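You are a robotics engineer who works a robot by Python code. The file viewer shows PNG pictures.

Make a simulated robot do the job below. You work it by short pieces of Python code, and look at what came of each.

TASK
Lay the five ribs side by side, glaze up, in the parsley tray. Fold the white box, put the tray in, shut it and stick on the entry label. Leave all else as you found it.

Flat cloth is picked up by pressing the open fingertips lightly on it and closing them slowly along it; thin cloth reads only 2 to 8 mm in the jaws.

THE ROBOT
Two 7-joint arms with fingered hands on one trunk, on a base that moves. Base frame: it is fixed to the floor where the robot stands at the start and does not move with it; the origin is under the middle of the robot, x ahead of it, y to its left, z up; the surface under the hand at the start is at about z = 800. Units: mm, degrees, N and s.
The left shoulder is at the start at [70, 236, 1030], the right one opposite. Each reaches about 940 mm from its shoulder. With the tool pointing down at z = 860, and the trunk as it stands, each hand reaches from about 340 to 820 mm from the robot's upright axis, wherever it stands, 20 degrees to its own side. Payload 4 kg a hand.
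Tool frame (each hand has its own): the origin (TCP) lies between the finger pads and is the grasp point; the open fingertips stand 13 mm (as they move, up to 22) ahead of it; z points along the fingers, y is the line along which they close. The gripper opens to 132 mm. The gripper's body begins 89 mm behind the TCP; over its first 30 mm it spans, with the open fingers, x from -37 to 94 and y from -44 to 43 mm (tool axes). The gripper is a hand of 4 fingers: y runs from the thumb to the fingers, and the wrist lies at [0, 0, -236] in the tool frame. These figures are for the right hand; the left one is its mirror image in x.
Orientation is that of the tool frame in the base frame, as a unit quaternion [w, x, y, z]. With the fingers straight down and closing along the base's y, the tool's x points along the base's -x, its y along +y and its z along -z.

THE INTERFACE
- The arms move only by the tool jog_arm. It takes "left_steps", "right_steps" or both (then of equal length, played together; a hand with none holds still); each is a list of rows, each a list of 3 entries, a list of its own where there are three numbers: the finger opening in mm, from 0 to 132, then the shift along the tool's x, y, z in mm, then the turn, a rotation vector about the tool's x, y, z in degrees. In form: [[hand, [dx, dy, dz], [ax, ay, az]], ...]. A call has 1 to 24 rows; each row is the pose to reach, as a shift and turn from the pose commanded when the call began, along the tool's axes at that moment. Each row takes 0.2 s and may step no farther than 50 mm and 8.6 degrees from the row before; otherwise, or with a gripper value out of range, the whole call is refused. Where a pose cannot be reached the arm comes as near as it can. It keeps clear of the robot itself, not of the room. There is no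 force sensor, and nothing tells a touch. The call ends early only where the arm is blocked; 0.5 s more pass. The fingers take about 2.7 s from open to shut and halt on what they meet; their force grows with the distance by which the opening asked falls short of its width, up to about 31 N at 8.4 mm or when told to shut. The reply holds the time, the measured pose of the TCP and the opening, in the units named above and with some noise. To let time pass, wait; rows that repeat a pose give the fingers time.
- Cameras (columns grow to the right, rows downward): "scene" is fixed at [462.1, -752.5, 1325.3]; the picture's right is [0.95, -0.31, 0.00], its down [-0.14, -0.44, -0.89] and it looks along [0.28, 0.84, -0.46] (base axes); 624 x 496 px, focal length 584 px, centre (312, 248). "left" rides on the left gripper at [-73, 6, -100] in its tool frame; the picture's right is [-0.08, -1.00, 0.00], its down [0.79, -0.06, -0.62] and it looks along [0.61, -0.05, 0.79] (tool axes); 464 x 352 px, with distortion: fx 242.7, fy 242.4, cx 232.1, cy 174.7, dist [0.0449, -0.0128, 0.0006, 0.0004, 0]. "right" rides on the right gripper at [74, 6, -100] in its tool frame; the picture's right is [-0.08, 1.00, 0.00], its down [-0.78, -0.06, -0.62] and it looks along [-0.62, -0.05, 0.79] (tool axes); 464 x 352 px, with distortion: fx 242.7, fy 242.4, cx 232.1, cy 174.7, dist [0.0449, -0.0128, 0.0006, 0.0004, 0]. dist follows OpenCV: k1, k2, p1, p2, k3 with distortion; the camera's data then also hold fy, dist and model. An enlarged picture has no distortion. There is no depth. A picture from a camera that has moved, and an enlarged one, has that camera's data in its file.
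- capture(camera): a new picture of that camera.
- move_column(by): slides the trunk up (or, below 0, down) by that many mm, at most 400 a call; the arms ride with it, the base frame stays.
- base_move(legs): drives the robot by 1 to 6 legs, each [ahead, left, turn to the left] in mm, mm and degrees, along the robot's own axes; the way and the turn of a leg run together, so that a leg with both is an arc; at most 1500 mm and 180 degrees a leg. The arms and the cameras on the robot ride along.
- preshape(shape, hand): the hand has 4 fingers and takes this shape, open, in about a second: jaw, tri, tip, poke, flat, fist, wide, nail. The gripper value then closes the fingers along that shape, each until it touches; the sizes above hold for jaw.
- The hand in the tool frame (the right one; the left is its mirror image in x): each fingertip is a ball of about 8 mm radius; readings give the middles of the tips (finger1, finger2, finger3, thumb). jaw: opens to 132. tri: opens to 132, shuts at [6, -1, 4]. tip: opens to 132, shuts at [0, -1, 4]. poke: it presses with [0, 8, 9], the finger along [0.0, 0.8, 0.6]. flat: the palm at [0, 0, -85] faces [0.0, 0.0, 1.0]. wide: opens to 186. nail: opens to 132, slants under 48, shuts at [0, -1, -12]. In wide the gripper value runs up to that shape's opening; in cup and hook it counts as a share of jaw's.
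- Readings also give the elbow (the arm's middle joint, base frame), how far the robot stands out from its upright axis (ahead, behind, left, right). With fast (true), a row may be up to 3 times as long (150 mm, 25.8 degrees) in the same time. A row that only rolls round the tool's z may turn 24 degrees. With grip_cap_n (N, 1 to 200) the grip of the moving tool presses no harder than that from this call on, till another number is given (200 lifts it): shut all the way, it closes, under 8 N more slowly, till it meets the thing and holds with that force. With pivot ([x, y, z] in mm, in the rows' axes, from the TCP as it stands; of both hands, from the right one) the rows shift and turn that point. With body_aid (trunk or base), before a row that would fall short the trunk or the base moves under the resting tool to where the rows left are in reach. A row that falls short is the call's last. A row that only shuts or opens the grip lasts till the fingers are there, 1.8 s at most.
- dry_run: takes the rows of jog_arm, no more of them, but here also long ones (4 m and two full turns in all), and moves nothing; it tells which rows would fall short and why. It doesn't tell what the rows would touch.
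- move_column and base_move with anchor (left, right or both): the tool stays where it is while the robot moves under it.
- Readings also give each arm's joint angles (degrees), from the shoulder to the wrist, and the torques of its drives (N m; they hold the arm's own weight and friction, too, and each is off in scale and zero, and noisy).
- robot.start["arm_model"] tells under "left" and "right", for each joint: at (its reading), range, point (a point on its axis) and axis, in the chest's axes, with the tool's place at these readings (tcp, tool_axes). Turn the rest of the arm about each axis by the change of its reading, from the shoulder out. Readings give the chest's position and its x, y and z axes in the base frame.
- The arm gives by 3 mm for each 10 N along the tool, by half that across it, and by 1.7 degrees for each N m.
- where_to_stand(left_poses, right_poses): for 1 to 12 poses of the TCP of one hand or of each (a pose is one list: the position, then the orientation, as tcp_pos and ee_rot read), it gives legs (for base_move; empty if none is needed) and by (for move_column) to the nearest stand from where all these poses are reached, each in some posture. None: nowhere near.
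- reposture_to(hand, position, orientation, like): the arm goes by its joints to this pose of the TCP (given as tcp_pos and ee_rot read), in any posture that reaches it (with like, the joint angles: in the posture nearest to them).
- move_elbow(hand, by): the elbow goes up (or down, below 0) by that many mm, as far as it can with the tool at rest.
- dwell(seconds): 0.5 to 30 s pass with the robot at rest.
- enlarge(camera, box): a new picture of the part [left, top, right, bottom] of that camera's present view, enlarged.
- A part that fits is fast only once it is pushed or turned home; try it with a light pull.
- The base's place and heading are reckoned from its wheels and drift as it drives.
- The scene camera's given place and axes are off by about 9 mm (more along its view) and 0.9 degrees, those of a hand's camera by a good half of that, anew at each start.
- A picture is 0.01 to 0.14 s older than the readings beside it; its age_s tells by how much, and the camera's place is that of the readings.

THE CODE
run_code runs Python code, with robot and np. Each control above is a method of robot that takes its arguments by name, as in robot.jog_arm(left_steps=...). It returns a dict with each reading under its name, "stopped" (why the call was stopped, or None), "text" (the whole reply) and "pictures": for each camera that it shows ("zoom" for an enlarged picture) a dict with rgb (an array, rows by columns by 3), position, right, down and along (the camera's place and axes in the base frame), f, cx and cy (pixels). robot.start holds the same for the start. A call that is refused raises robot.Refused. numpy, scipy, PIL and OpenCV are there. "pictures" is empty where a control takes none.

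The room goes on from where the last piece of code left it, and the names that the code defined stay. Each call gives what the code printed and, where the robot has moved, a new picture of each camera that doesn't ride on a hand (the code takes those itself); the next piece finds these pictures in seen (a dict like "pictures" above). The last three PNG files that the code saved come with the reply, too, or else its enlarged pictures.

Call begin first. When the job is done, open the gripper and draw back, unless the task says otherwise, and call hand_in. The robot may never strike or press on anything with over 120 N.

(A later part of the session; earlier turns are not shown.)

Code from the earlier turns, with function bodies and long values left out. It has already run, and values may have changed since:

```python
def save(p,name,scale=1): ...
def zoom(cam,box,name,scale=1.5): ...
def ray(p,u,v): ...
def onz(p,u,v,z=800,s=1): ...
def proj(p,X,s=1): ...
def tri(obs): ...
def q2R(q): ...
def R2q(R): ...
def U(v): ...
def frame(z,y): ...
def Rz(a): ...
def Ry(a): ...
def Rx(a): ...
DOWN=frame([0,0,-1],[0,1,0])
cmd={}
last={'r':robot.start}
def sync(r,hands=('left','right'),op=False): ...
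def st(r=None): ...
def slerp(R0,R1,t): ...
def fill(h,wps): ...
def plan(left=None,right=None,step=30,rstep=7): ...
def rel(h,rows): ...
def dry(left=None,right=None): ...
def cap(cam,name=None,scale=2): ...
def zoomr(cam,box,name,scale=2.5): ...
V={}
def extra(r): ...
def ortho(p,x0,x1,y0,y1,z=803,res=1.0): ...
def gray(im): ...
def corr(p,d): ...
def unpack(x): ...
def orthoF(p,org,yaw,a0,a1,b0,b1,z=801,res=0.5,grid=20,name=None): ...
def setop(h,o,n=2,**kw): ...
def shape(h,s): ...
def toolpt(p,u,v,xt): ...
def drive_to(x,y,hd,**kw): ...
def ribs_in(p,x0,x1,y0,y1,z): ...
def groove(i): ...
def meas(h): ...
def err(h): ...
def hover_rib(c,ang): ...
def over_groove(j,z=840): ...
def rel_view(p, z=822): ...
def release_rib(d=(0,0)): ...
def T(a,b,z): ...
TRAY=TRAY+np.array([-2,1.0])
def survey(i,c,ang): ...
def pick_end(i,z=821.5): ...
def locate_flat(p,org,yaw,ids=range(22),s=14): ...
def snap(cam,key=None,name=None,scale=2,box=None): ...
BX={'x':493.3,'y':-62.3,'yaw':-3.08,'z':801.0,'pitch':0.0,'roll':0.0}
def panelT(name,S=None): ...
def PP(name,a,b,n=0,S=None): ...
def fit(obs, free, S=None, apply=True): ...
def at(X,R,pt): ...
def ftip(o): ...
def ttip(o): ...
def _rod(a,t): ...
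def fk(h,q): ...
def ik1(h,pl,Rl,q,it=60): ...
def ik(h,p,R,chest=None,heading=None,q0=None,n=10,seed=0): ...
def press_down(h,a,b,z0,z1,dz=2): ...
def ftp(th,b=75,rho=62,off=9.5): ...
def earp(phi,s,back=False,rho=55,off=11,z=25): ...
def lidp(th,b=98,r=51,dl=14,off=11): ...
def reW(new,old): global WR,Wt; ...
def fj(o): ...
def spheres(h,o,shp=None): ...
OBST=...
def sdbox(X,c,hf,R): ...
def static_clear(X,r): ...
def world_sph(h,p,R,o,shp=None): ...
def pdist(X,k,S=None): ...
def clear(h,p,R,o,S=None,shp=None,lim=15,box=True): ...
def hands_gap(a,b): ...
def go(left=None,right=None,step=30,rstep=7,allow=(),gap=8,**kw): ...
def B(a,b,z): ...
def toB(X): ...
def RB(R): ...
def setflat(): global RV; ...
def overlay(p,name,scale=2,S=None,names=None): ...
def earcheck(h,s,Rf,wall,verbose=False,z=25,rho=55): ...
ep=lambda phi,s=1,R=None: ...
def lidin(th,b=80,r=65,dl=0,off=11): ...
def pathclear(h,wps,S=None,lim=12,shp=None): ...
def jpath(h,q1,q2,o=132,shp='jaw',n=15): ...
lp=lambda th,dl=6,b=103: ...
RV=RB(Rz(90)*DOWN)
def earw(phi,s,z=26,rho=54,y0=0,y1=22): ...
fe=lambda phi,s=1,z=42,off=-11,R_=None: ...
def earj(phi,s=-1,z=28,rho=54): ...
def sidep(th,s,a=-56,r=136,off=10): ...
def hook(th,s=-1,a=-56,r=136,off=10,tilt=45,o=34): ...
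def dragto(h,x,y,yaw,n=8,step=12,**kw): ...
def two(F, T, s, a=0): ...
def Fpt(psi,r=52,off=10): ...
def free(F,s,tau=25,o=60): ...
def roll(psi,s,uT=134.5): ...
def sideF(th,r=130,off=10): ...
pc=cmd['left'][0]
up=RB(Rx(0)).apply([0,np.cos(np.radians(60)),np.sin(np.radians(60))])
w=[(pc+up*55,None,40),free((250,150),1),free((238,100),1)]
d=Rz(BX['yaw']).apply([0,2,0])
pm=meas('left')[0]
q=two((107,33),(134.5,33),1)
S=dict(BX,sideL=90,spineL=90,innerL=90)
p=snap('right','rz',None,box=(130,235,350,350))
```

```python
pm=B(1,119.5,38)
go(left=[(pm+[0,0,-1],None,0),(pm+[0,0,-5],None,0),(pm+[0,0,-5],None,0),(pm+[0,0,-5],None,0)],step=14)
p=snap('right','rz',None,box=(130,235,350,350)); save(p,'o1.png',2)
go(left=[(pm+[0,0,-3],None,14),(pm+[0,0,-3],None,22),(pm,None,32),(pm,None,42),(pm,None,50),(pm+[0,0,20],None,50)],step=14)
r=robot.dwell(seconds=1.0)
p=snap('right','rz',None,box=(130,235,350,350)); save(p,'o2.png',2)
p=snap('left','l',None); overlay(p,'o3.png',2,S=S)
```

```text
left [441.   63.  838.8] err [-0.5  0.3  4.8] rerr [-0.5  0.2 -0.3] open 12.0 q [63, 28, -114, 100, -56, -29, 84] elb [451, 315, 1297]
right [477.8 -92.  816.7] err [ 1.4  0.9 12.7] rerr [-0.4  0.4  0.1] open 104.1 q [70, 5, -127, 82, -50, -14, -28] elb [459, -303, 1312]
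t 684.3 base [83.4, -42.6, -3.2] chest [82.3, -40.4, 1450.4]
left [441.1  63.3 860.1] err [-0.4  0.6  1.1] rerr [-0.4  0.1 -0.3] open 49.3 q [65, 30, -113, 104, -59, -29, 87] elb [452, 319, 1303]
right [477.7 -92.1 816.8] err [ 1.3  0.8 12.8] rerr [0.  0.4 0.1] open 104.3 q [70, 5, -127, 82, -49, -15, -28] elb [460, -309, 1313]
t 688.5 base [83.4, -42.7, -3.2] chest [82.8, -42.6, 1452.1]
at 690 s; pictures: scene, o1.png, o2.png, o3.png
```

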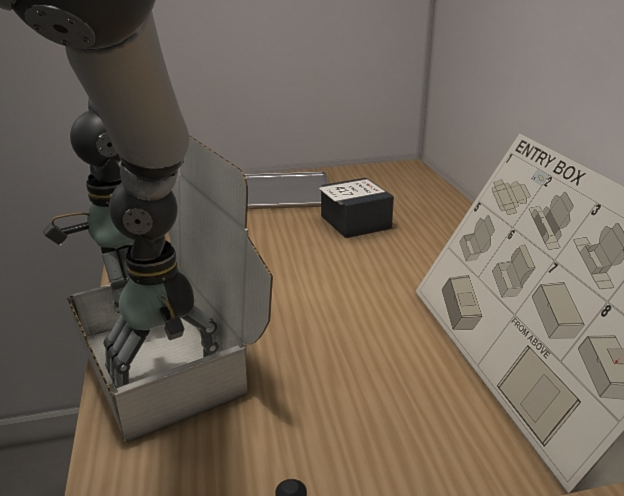

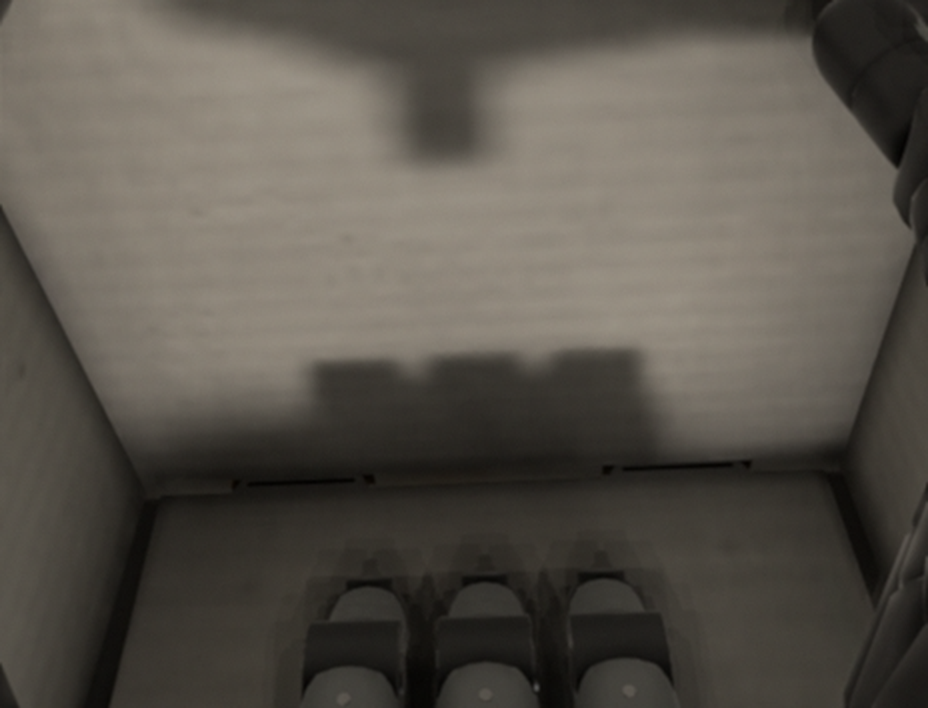

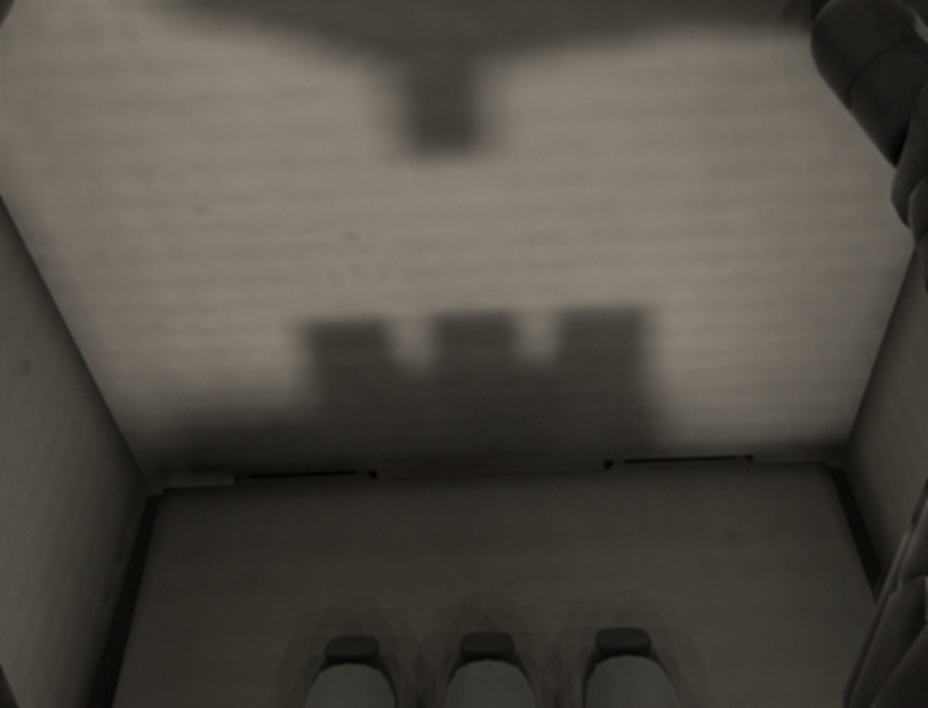

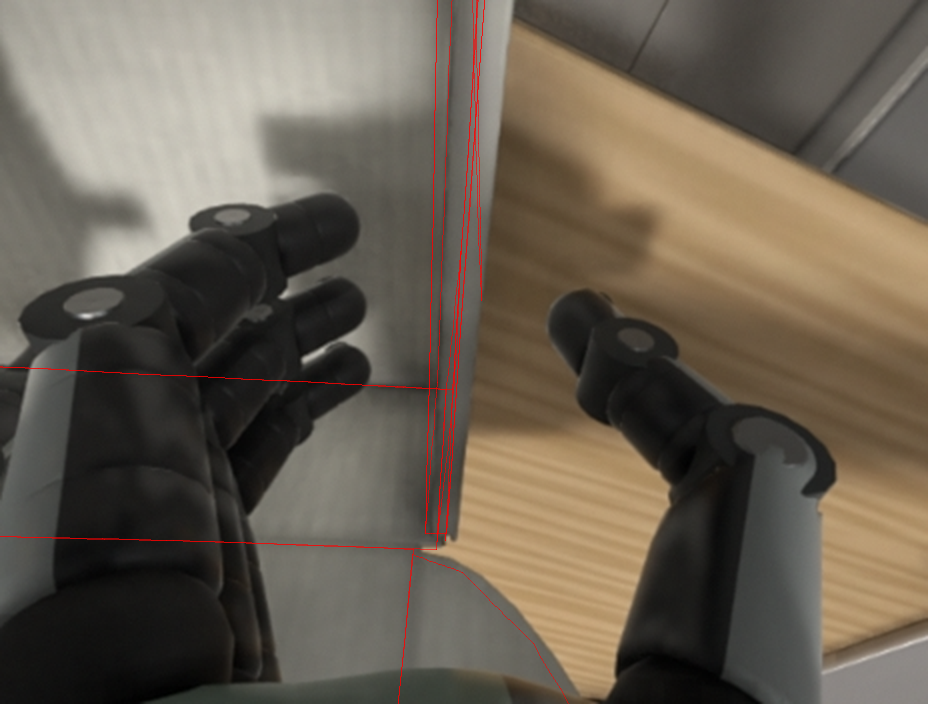

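```python
BX.update(sideL=90,spineL=90,innerL=90,fearL=90,bearL=90)
print(TRAY)
Rt=Rz(84)*DOWN
for bx,by,hd in ((83,-43,-3.2),(120,40,0),(150,60,10),(150,0,15),(200,60,5)):
  for cz in (1450,1350):
    print((bx,by,hd,cz),[ik('left',(512,506,z),Rt,chest=(bx,by,cz),heading=hd,n=6)[:2] for z in (816,)],'\n      ',ik('left',(512,506,930),Rt,chest=(bx,by,cz),heading=hd,n=6)[:2])
```

```text
[512.731 506.798]
(83, -43, -3.2, 1450) [[([49, 64, -95, 63, -44, 2, -92], 40, [314, 478, 1330]), ([16, 9, 44, 65, 36, -81, 98], 32, [284, 255, 1130])]] 
       [([63, 77, -97, 82, -57, -1, -88], 27, [277, 513, 1399]), ([8, 13, 37, 87, 26, -103, 114], 12, [242, 281, 1124])]
(83, -43, -3.2, 1350) [[([61, 76, -96, 80, -55, -1, -88], 29, [281, 510, 1292]), ([9, 13, 36, 85, 28, -100, 112], 15, [244, 278, 1024])]] 
       [([80, 84, -99, 91, -71, -1, -86], 13, [246, 526, 1335])]
(120, 40, 0, 1450) [[([48, 64, -94, 81, -46, -11, -83], 38, [322, 572, 1327]), ([2, 1, 34, 84, 12, -87, 128], 24, [226, 296, 1105])]] 
       [([65, 75, -99, 98, -58, -11, -75], 26, [294, 602, 1395]), ([-1, 8, 25, 102, 28, -106, 122], 9, [210, 334, 1108])]
(120, 40, 0, 1350) [[([62, 74, -98, 97, -56, -11, -76], 28, [298, 599, 1288]), ([-1, 7, 25, 100, 30, -104, 120], 11, [211, 330, 1007])]] 
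       [([85, 81, -105, 109, -71, -7, -70], 13, [269, 613, 1336])]
(150, 60, 10, 1450) [[([54, 53, -98, 81, -50, -15, -82], 34, [313, 591, 1312]), ([3, -1, 17, 84, 32, -86, 115], 22, [224, 313, 1105])]] 
       [([73, 62, -107, 99, -60, -12, -71], 24, [300, 622, 1388]), ([2, -2, 25, 104, -11, -105, 149], 10, [217, 311, 1104])]
(150, 60, 10, 1350) [[([71, 61, -106, 97, -58, -13, -72], 26, [302, 620, 1279]), ([1, 0, 21, 102, -1, -103, 143], 12, [207, 321, 1004])]] 
       [([94, 66, -116, 110, -68, -6, -64], 16, [285, 634, 1350])]
(150, 0, 15, 1450) [[([58, 48, -100, 69, -50, -8, -91], 34, [297, 530, 1311]), ([10, 2, 20, 75, 13, -85, 126], 25, [232, 291, 1114])]] 
       [([76, 58, -109, 88, -59, -7, -81], 25, [278, 564, 1390]), ([9, 4, 20, 94, 2, -103, 137], 12, [224, 297, 1113])]
(150, 0, 15, 1350) [[([73, 57, -107, 86, -58, -7, -82], 26, [280, 561, 1280]), ([8, 4, 19, 92, 5, -101, 134], 14, [222, 298, 1013])]] 
       [([95, 62, -117, 99, -67, -1, -74], 17, [262, 576, 1353])]
(200, 60, 5, 1450) [[([43, 66, -92, 92, -44, -19, -82], 40, [336, 612, 1326]), ([9, 60, -42, 90, -58, -30, -96], 26, [274, 592, 1263])]] 
       [([60, 77, -97, 110, -58, -18, -72], 26, [311, 637, 1393]), ([-11, 5, 20, 112, 31, -106, 120], 9, [209, 339, 1106])]
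(200, 60, 5, 1350) [[([57, 76, -96, 108, -56, -18, -74], 28, [314, 635, 1286]), ([-10, 5, 19, 110, 33, -104, 118], 11, [210, 335, 1006])]] 
       [([80, 83, -101, 121, -72, -12, -65], 12, [285, 646, 1333])]
at 690 s; pictures: none, as the robot has not moved
```

```python
w=[(B(0,-38,30),RV,100),(B(-5,-38,110),RV,90),(B(-70,-230,130),RV,60)]
wc=pathclear('right',w,lim=4)
go(right=w,step=30,quiet=True)
q=two((107,45),(134.5,45),1)
go(left=[(q[0],q[1],40)],quiet=True); setop('left',0,2,grip_cap_n=18)
S1=dict(BX,x=600,y=0,yaw=-4); print(clear('right',*cmd['right'],S=S1,lim=60))
dragto('left',600,0,-4.5,n=14,quiet=True)
setop('left',44,3)
w=[(cmd['left'][0]+[0,0,65],None,50),(B(-15,95,125),RB(Rz(135)*DOWN),80),(B(-12,10,135),RV,120)]
wc=pathclear('left',w,lim=5)
go(left=w,step=25)
p=snap('left','l',None); overlay(p,'o1.png',2)
p=snap('scene','s',None); overlay(p,'o2.png',2)
```

```text
path 22 {'base': (3, 'fT', 0)}
{}
path 19 {}
left [590.3  10.4 936.7] err [ 1.5 -0.5  0.7] rerr [0.  0.2 0. ] open 111.6 q [88, 14, -125, 88, -54, -1, -17] elb [510, 228, 1418]
right [ 450.5 -294.1  932.3] err [-0.5 -0.3  1.3] rerr [-0.2 -0.  -0.1] open 60.1 q [84, 45, -124, 116, -56, -20, -40] elb [386, -523, 1406]
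t 708.6 base [83.5, -42.7, -3.2] chest [86.7, -43.6, 1449.5]
at 709 s; pictures: scene, o1.png, o2.png
```

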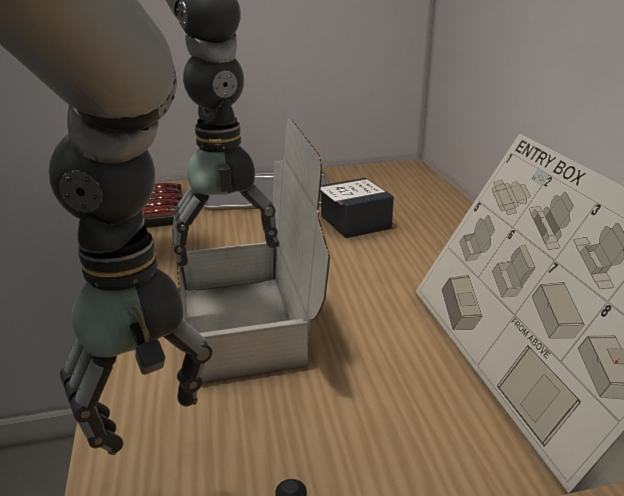

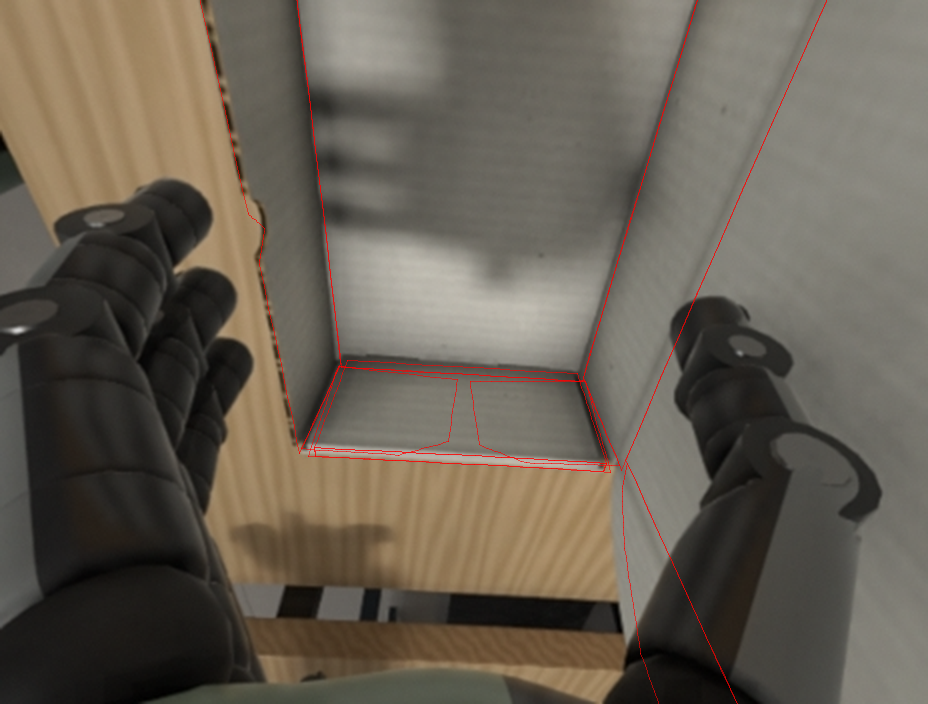

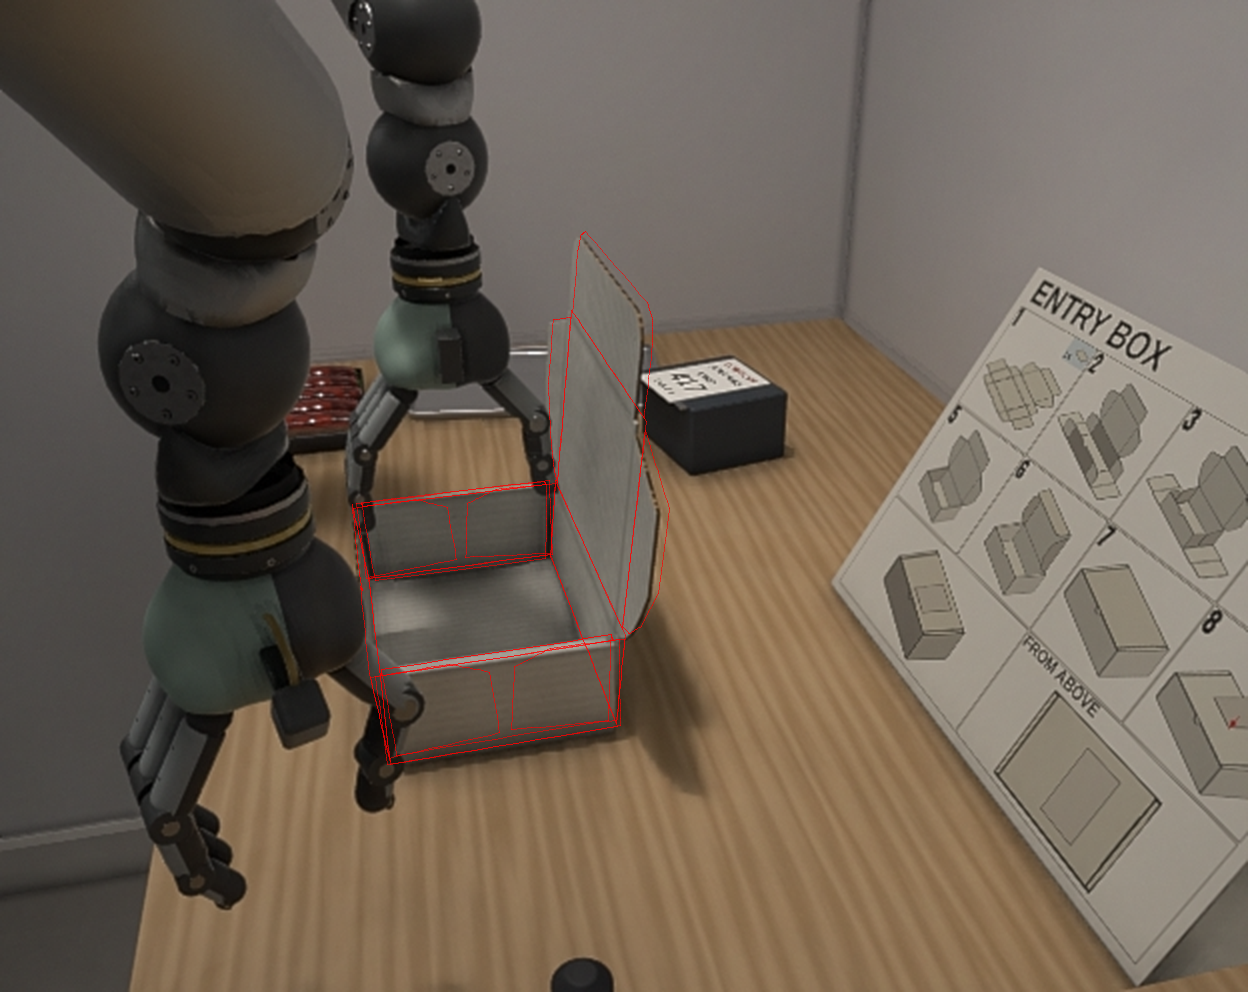

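```python
BX.update(back=85.3,lid=0)
Rt=Rz(84)*DOWN
go(left=[(B(-50,60,135),RV,125),((520,300,940),Rt,132),((512,500,915),Rt,132)],quiet=True)
shape('left','wide'); st()
p=snap('left','l','o1.png',2)
p=snap('scene','sz','o2.png',2,box=(110,160,200,240))
```

```text
left [513.7 500.2 914.9] err [ 1.7  0.2 -0.1] rerr [-0.1  0.1  0.2] open 183.7 q [79, 74, -120, 83, -49, 2, -83] elb [294, 509, 1416]
right [ 451.8 -294.   934.5] err [ 0.8 -0.2  3.5] rerr [-0.2 -0.  -0.1] open 60.1 q [82, 45, -123, 115, -56, -20, -41] elb [381, -522, 1398]
t 714.3 base [83.5, -42.6, -3.2] chest [86.2, -42.0, 1452.5]
at 714 s; pictures: scene, o1.png, o2.png
```

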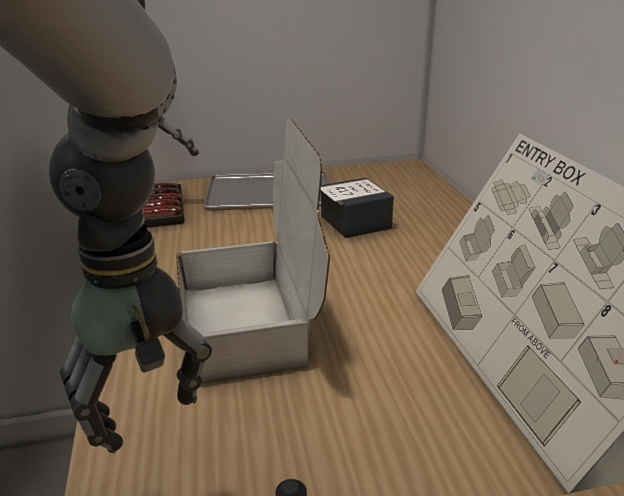

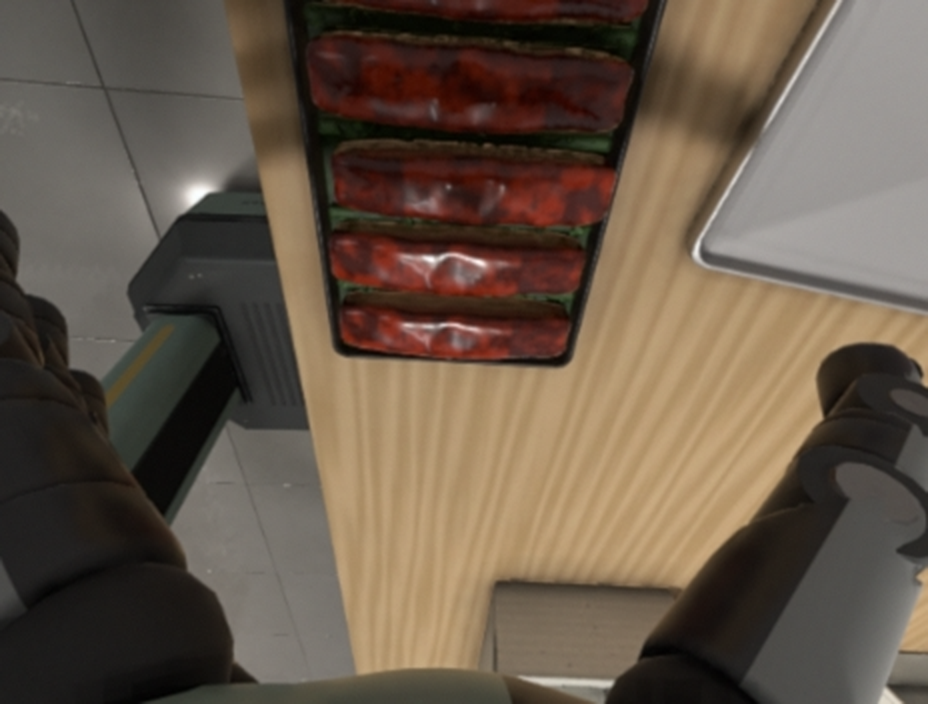

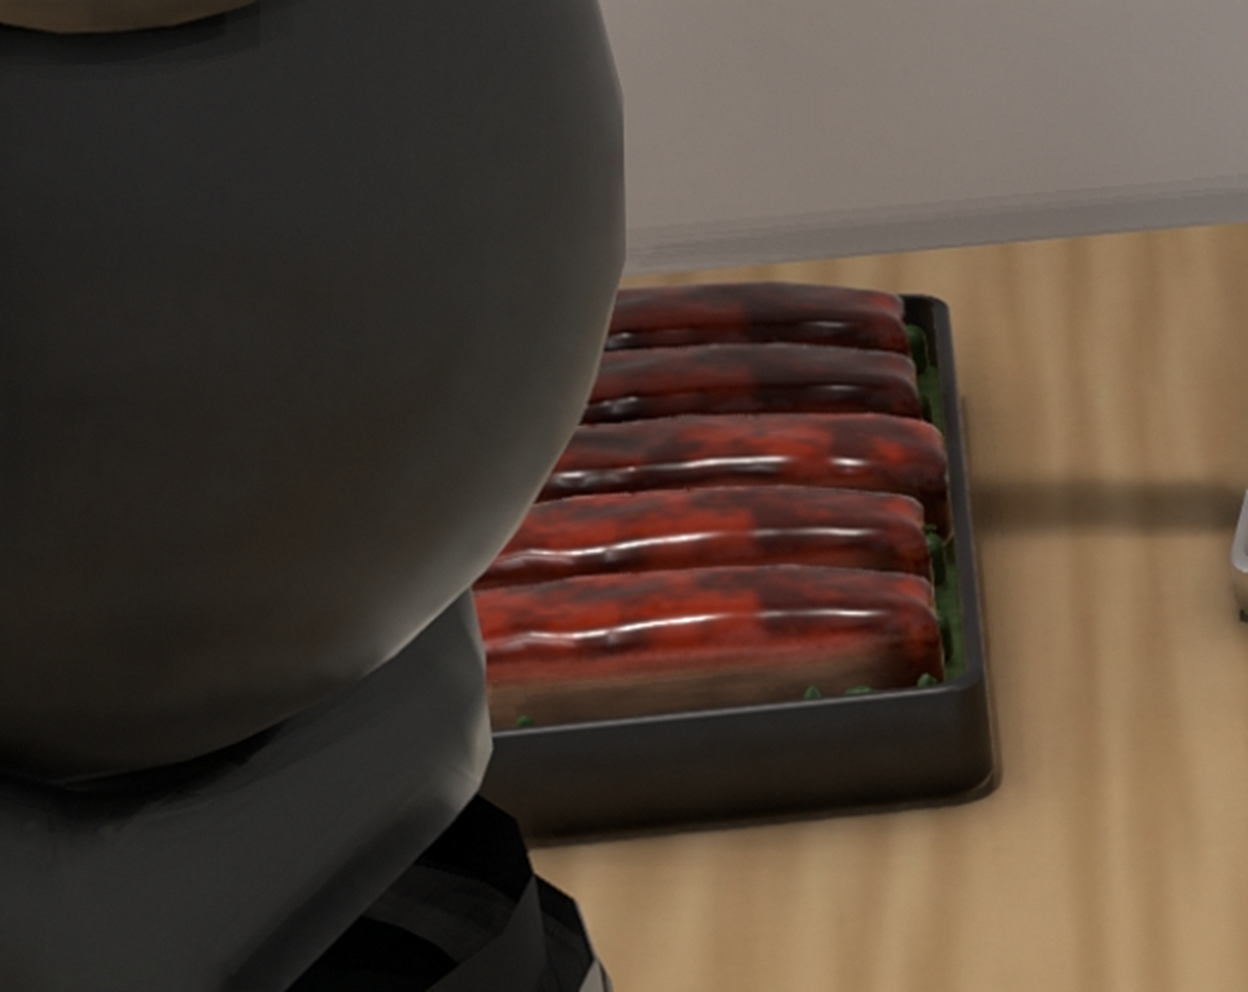

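```python
pl=V['l']
def oz(p,u,v,z,s=2): 
    return np.array(onz(p,u/s,v/s,z)) if False else None
go(left=[((513,560,925),Rt,150)],quiet=True)
p=snap('left','l2','o1.png',2)
```

```text
(p, u, v, z=800, s=1)
at 715 s; pictures: scene, o1.png
```

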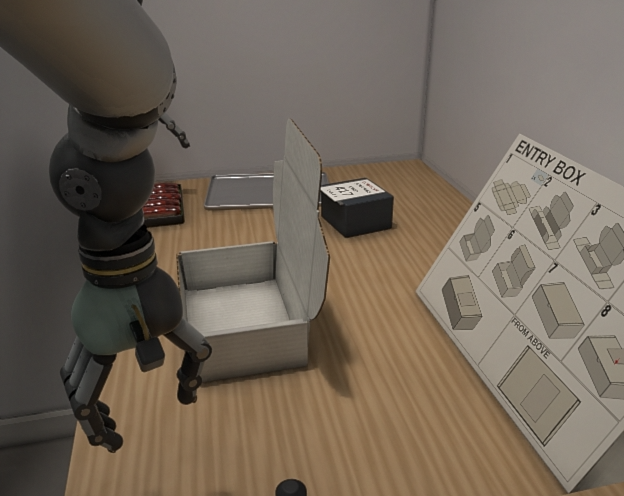

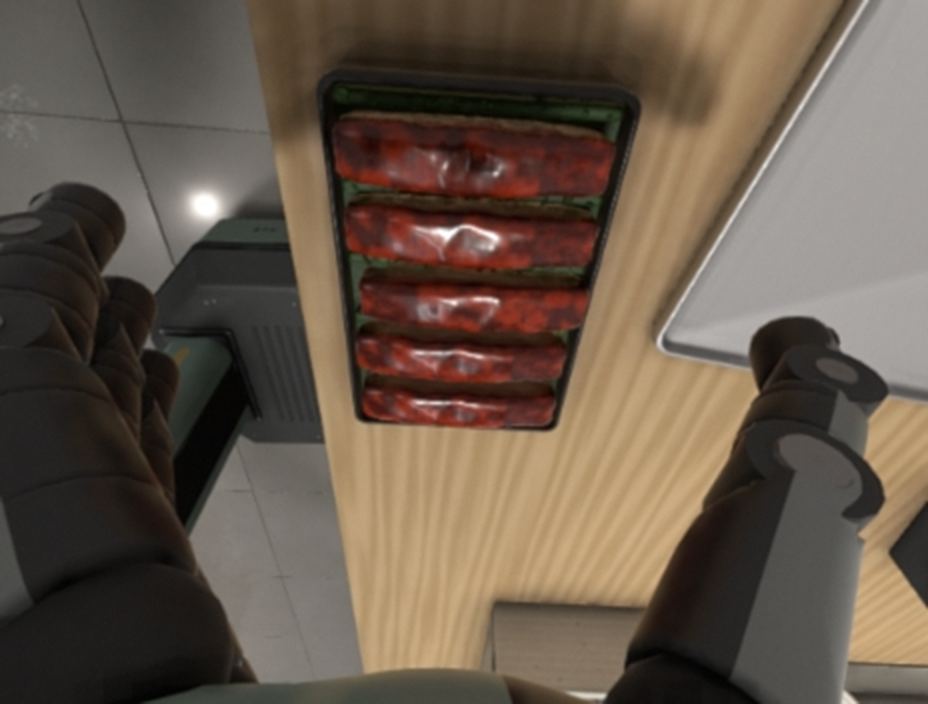

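```python
p=V['l2']
C=np.array([onz(p,u,v,822.5,2) for u,v in ((316,76),(643,94),(556,432),(357,423))]); print(np.round(C,1))
print(C.mean(0),[round(np.linalg.norm(C[i]-C[(i+1)%4]),1) for i in range(4)])
e=(C[0]-C[3])+(C[1]-C[2]); print('yaw',np.degrees(np.arctan2(-e[0],e[1])))
D=np.array([onz(V['l'],u,v,822.5,2) for u,v in ((284,0),(664,0),(573,367),(336,356))]); print(np.round(D,1))
e=(D[0]-D[3])+(D[1]-D[2]); print('yaw',np.degrees(np.arctan2(-e[0],e[1])))
```

```text
[[463.  605.6 822.5]
 [585.5 595.4 822.5]
 [568.5 405.9 822.5]
 [445.1 417.6 822.5]]
[515.531 506.118 822.5  ] [np.float64(122.9), np.float64(190.2), np.float64(124.0), np.float64(188.9)]
yaw -5.273885439822979
[[459.8 567.7 822.5]
 [582.9 563.2 822.5]
 [570.2 407.6 822.5]
 [446.1 418.9 822.5]]
yaw -4.953104359538743
at 715 s; pictures: none, as the robot has not moved
```

```python
TRAY=np.array([515.3,506.0]); TY=-5.2; Rt=Rz(90+TY)*DOWN
pg=T(-1.0,-3,817)
go(left=[(pg+[0,0,60],Rt,146),(pg+[0,0,25],Rt,146),(pg,Rt,146)],step=15,allow=('tray',))
print(last['r']['left_fingertips'])
p=snap('left','l','o1.png',2)
go(left=[(pg,Rt,136),(pg,Rt,128)],allow=('tray',),quiet=True,grip_cap_n=16)
go(left=[(pg,Rt,105),(pg,Rt,105),(pg,Rt,105)],allow=('tray',))
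print(last['r']['left_fingertips'])
p=snap('left','l','o2.png',2)
```

```text
left [514.5 503.2 816.2] err [ 0.5  0.1 -0.8] rerr [-0.2  0.   0. ] open 145.9 q [65, 63, -123, 67, -34, 8, -80] elb [338, 476, 1356]
right [ 451.8 -294.   934.5] err [ 0.8 -0.2  3.5] rerr [-0.2 -0.  -0.1] open 60.1 q [83, 45, -123, 115, -57, -20, -41] elb [384, -524, 1398]
t 717.9 base [83.5, -42.6, -3.2] chest [86.8, -42.2, 1449.1]
[[-23.0, 81.1, 0.3], [0.4, 80.3, 1.6], [23.1, 81.1, 1.6], [-0.6, -83.3, -0.2]]
left [514.7 503.1 816. ] err [ 0.7 -0.  -1. ] rerr [-0.2 -0.2  0. ] open 123.1 q [65, 63, -123, 67, -34, 8, -80] elb [338, 476, 1356]
right [ 451.9 -294.   934.5] err [ 0.9 -0.2  3.5] rerr [-0.2 -0.  -0.1] open 60.1 q [83, 45, -123, 115, -57, -20, -41] elb [384, -524, 1398]
t 720.7 base [83.5, -42.6, -3.2] chest [86.9, -42.2, 1449.1]
[[-22.6, 68.9, 4.7], [-0.2, 68.8, 5.3], [22.6, 69.2, 5.1], [0.1, -69.7, 4.5]]
at 721 s; pictures: scene, o1.png, o2.png
```

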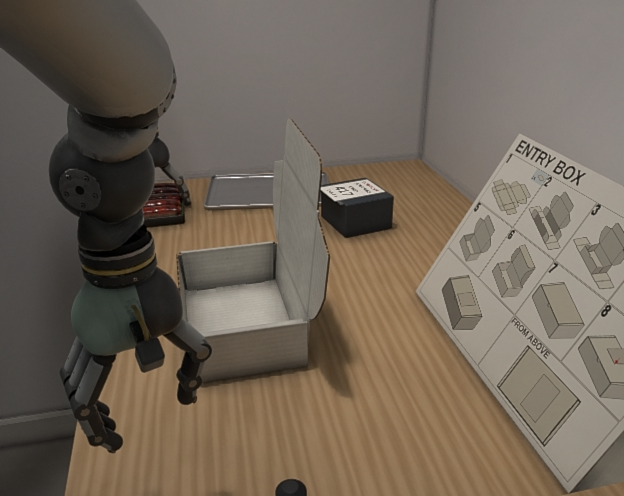

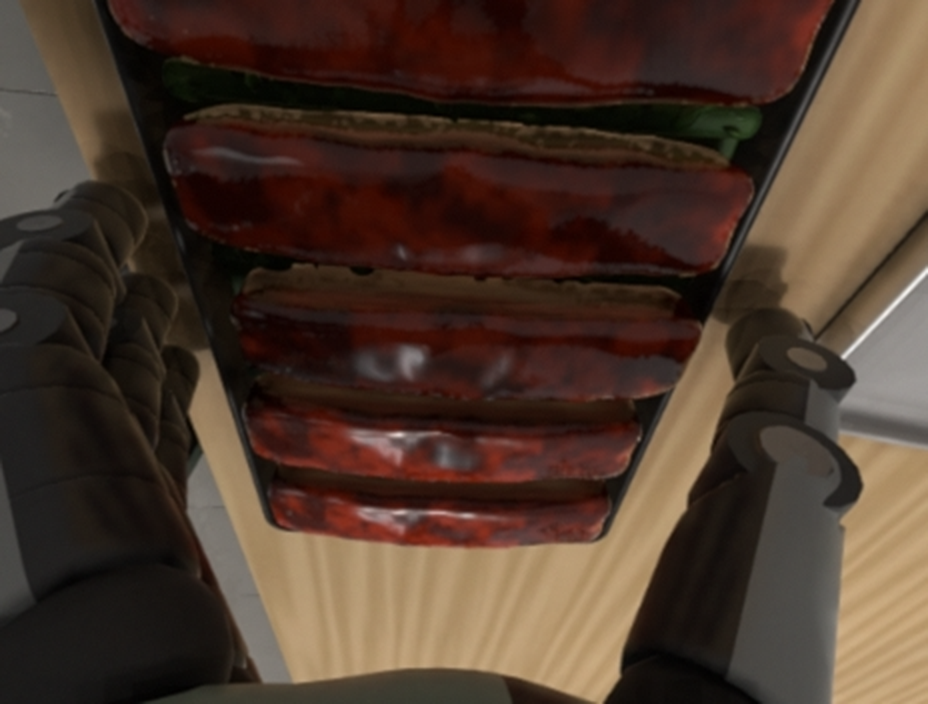

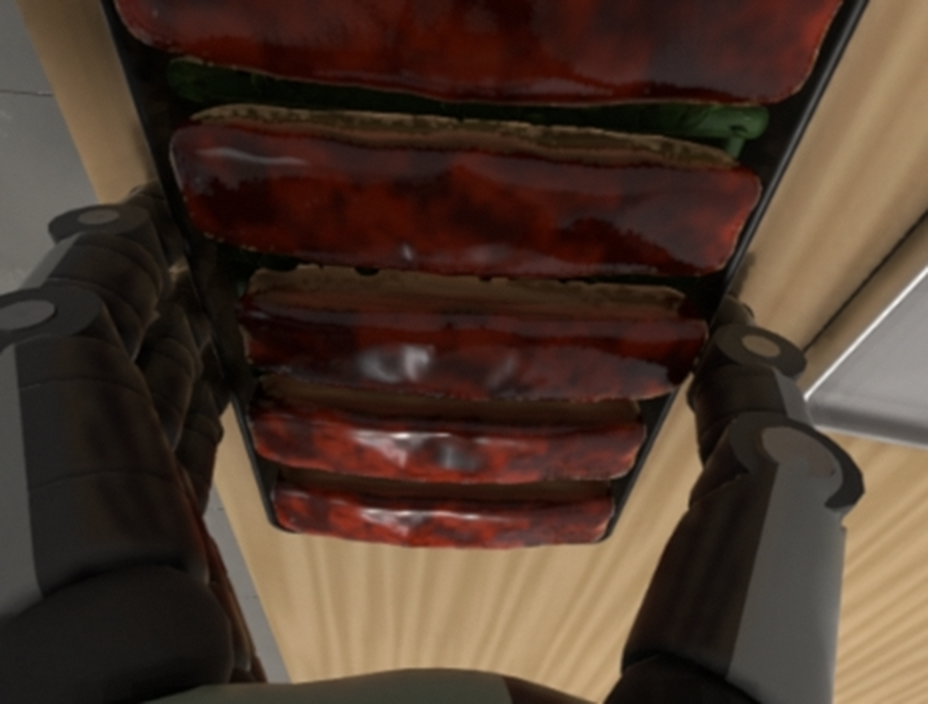

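```python
go(left=[(pg+[0,0,6],Rt,105),(pg+[0,0,20],Rt,105),(pg+[0,0,50],Rt,105)],step=8,allow=('tray',))
p=snap('left','l','o1.png',2)
print(last['r']['left_fingertips'])
```

```text
left [514.4 502.4 866.4] err [ 0.4 -0.7 -0.6] rerr [-0.2  0.   0. ] open 123.0 q [73, 69, -122, 76, -41, 4, -81] elb [316, 499, 1389]
right [ 451.8 -293.9  934.5] err [ 0.8 -0.1  3.5] rerr [-0.2 -0.  -0.1] open 60.1 q [83, 45, -123, 115, -57, -20, -41] elb [384, -524, 1398]
t 722.5 base [83.5, -42.6, -3.2] chest [87.0, -41.7, 1449.0]
[[-22.6, 68.9, 4.7], [-0.2, 68.8, 5.3], [22.6, 69.2, 5.1], [-0.5, -71.4, 3.5]]
at 722 s; pictures: scene, o1.png
```

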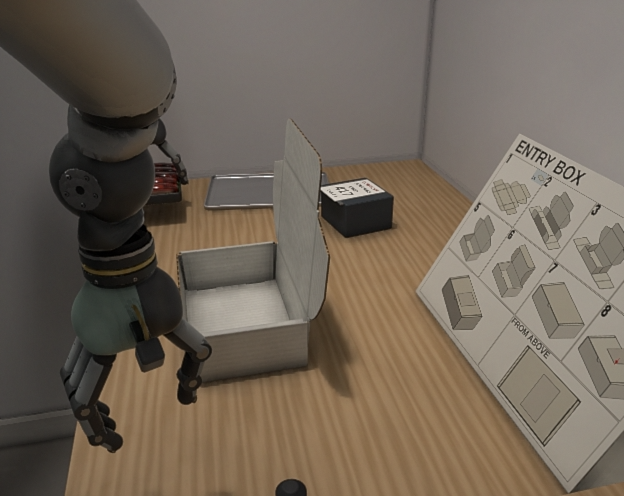

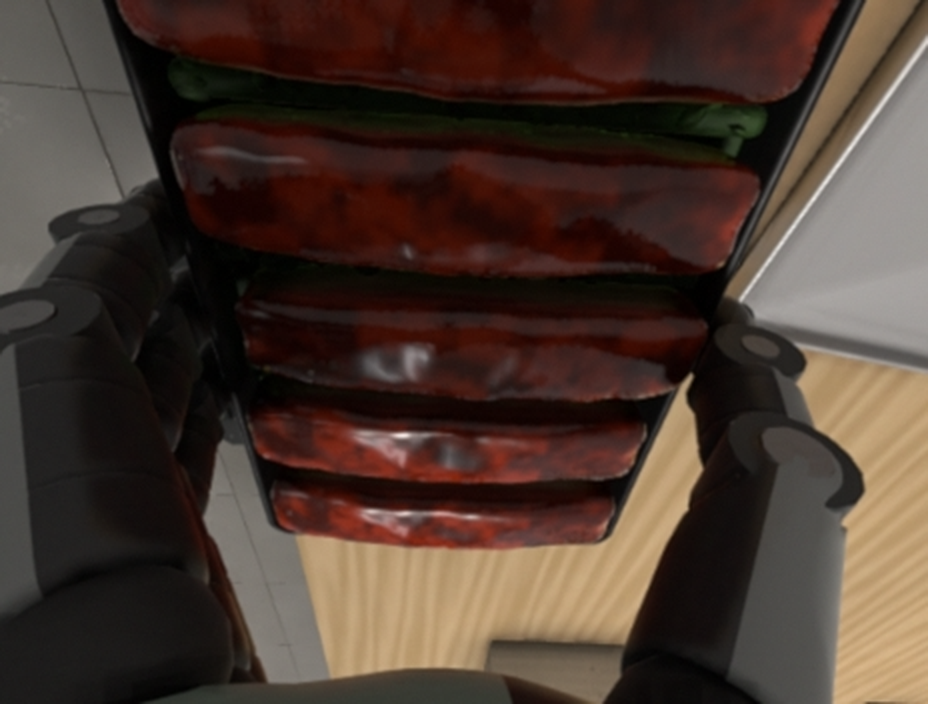

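```python
OBST['tray']=([0,0,0],[1,1,1],0)
w=[(pg+[0,0,108],Rt,105),(B(-45,250,125),RV,105),(B(-25,-3,122),RV,105),(B(-6,-3,112),RV,105)]
wc=pathclear('left',[(a,b,123) for a,b,c in w],lim=8)
go(left=w,step=14)
go(right=[(B(0,-300,110),RB(Rx(20)*Rz(90)*DOWN),132)],quiet=True)
p=snap('left','l',None); overlay(p,'o1.png',2)
p=snap('right','r',None); overlay(p,'o2.png',2)
p=snap('scene','s',None); overlay(p,'o3.png',2)
```

```text
path 41 {}
left [594.1  -1.6 914.5] err [0.3 0.9 1.5] rerr [-0.2  0.1 -0.3] open 123.1 q [75, 16, -109, 80, -64, -10, -27] elb [494, 235, 1352]
right [ 452.6 -294.4  931.7] err [ 1.6 -0.6  0.7] rerr [-0.2 -0.  -0.1] open 60.1 q [82, 45, -123, 116, -57, -21, -41] elb [382, -525, 1398]
t 733.3 base [83.5, -42.6, -3.2] chest [86.7, -42.7, 1449.1]
at 736 s; pictures: scene, o1.png, o2.png, o3.png
```

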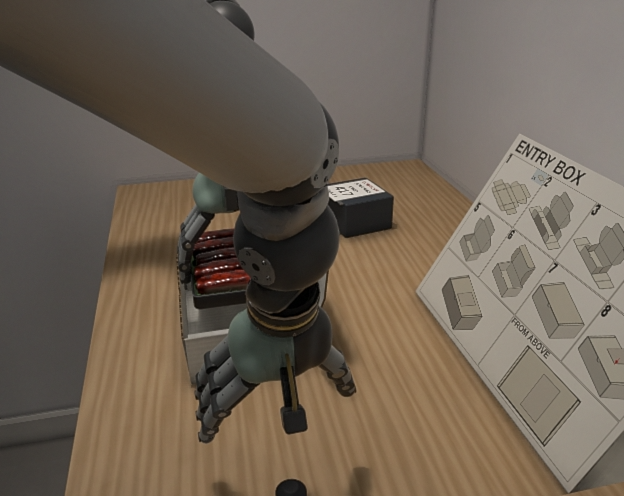

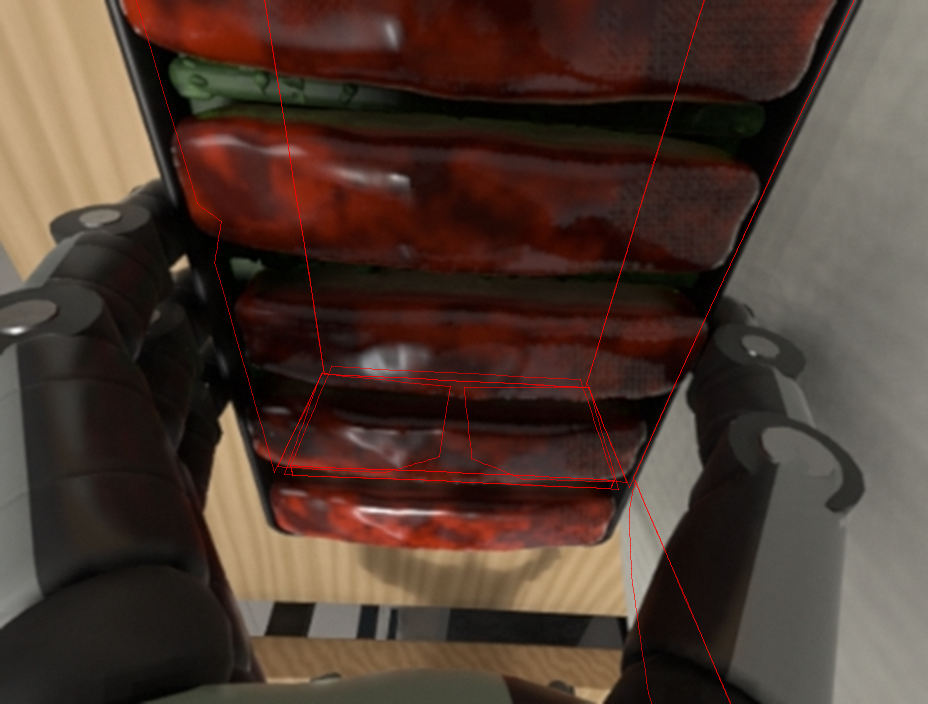

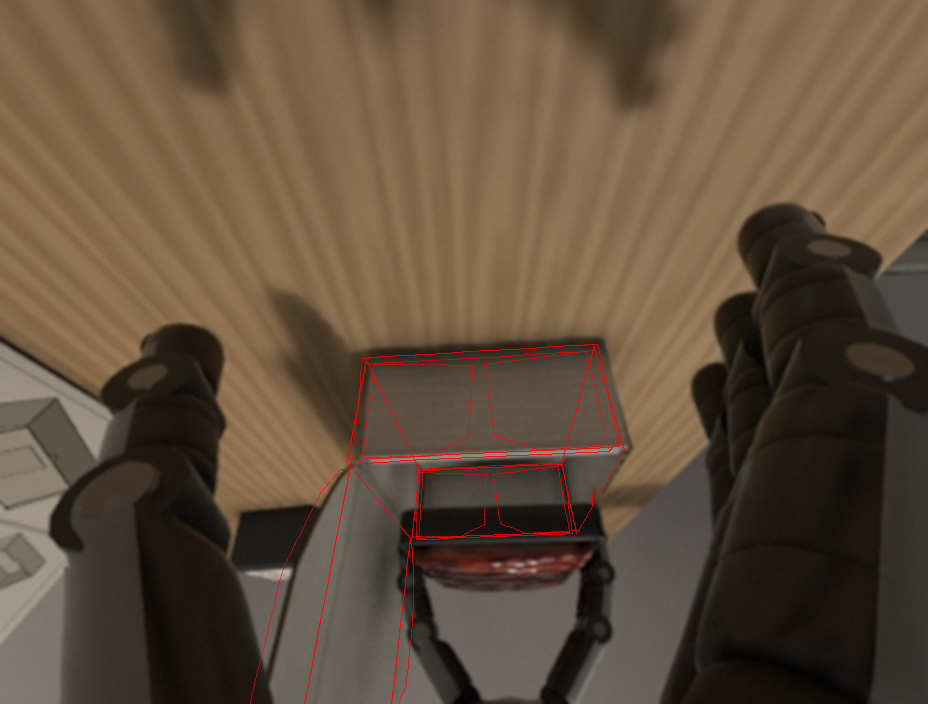

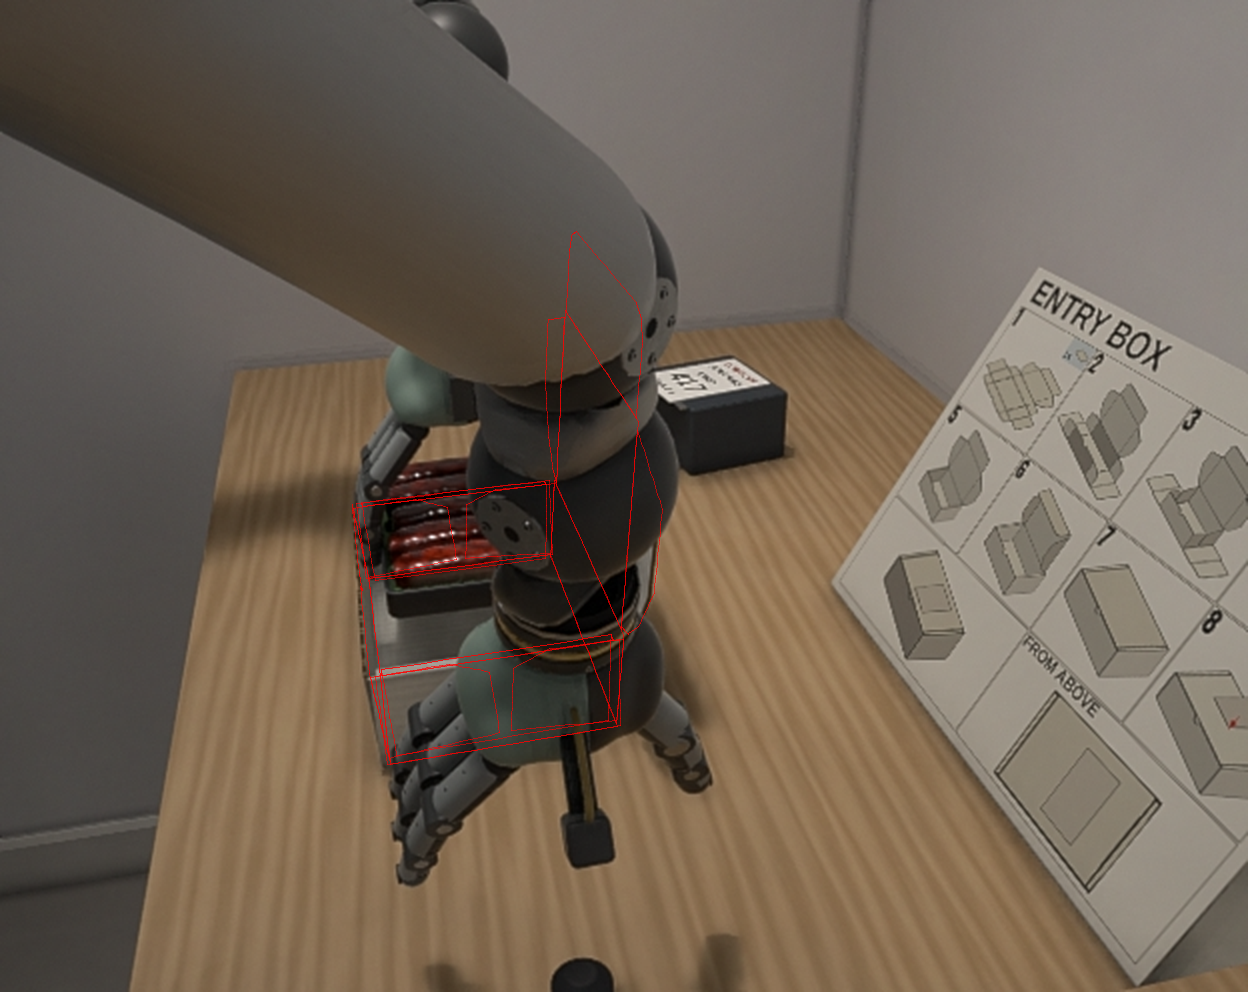

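```python
go(left=[(B(-1.5,-3.5,105),RV,105),(B(-1.5,-3.5,78),RV,105)],step=7)
p=snap('right','rz',None,box=(150,190,340,340)); save(p,'o1.png',2)
assert abs(meas('left')[0][2]-cmd['left'][0][2])<4
go(left=[(B(-1.5,-3.5,45),RV,105)],step=7)
p=snap('right','r',None); overlay(p,'o2.png',2)
p=snap('left','l',None); overlay(p,'o3.png',2)
```

```text
left [598.8  -3.8 879.6] err [ 0.6 -0.4  0.6] rerr [-0.2  0.2 -0.3] open 123.1 q [72, 13, -111, 74, -61, -10, -31] elb [490, 222, 1335]
right [ 577.3 -300.4  912.6] err [ 0.8 -1.3  1.6] rerr [-0.  -0.1 -0.1] open 130.8 q [77, 47, -115, 88, -41, 7, -48] elb [371, -530, 1379]
t 737.2 base [83.5, -42.6, -3.2] chest [86.9, -43.0, 1449.1]
left [597.9  -3.2 847.8] err [-0.3  0.2  1.8] rerr [-0.2  0.1 -0.3] open 122.9 q [69, 11, -112, 68, -58, -10, -34] elb [485, 212, 1315]
right [ 577.4 -300.5  912.5] err [ 0.9 -1.4  1.5] rerr [-0.  -0.1 -0.1] open 130.8 q [77, 47, -115, 88, -41, 7, -48] elb [371, -530, 1379]
t 738.6 base [83.5, -42.6, -3.2] chest [86.9, -43.0, 1449.1]
at 739 s; pictures: scene, o1.png, o2.png, o3.png
```

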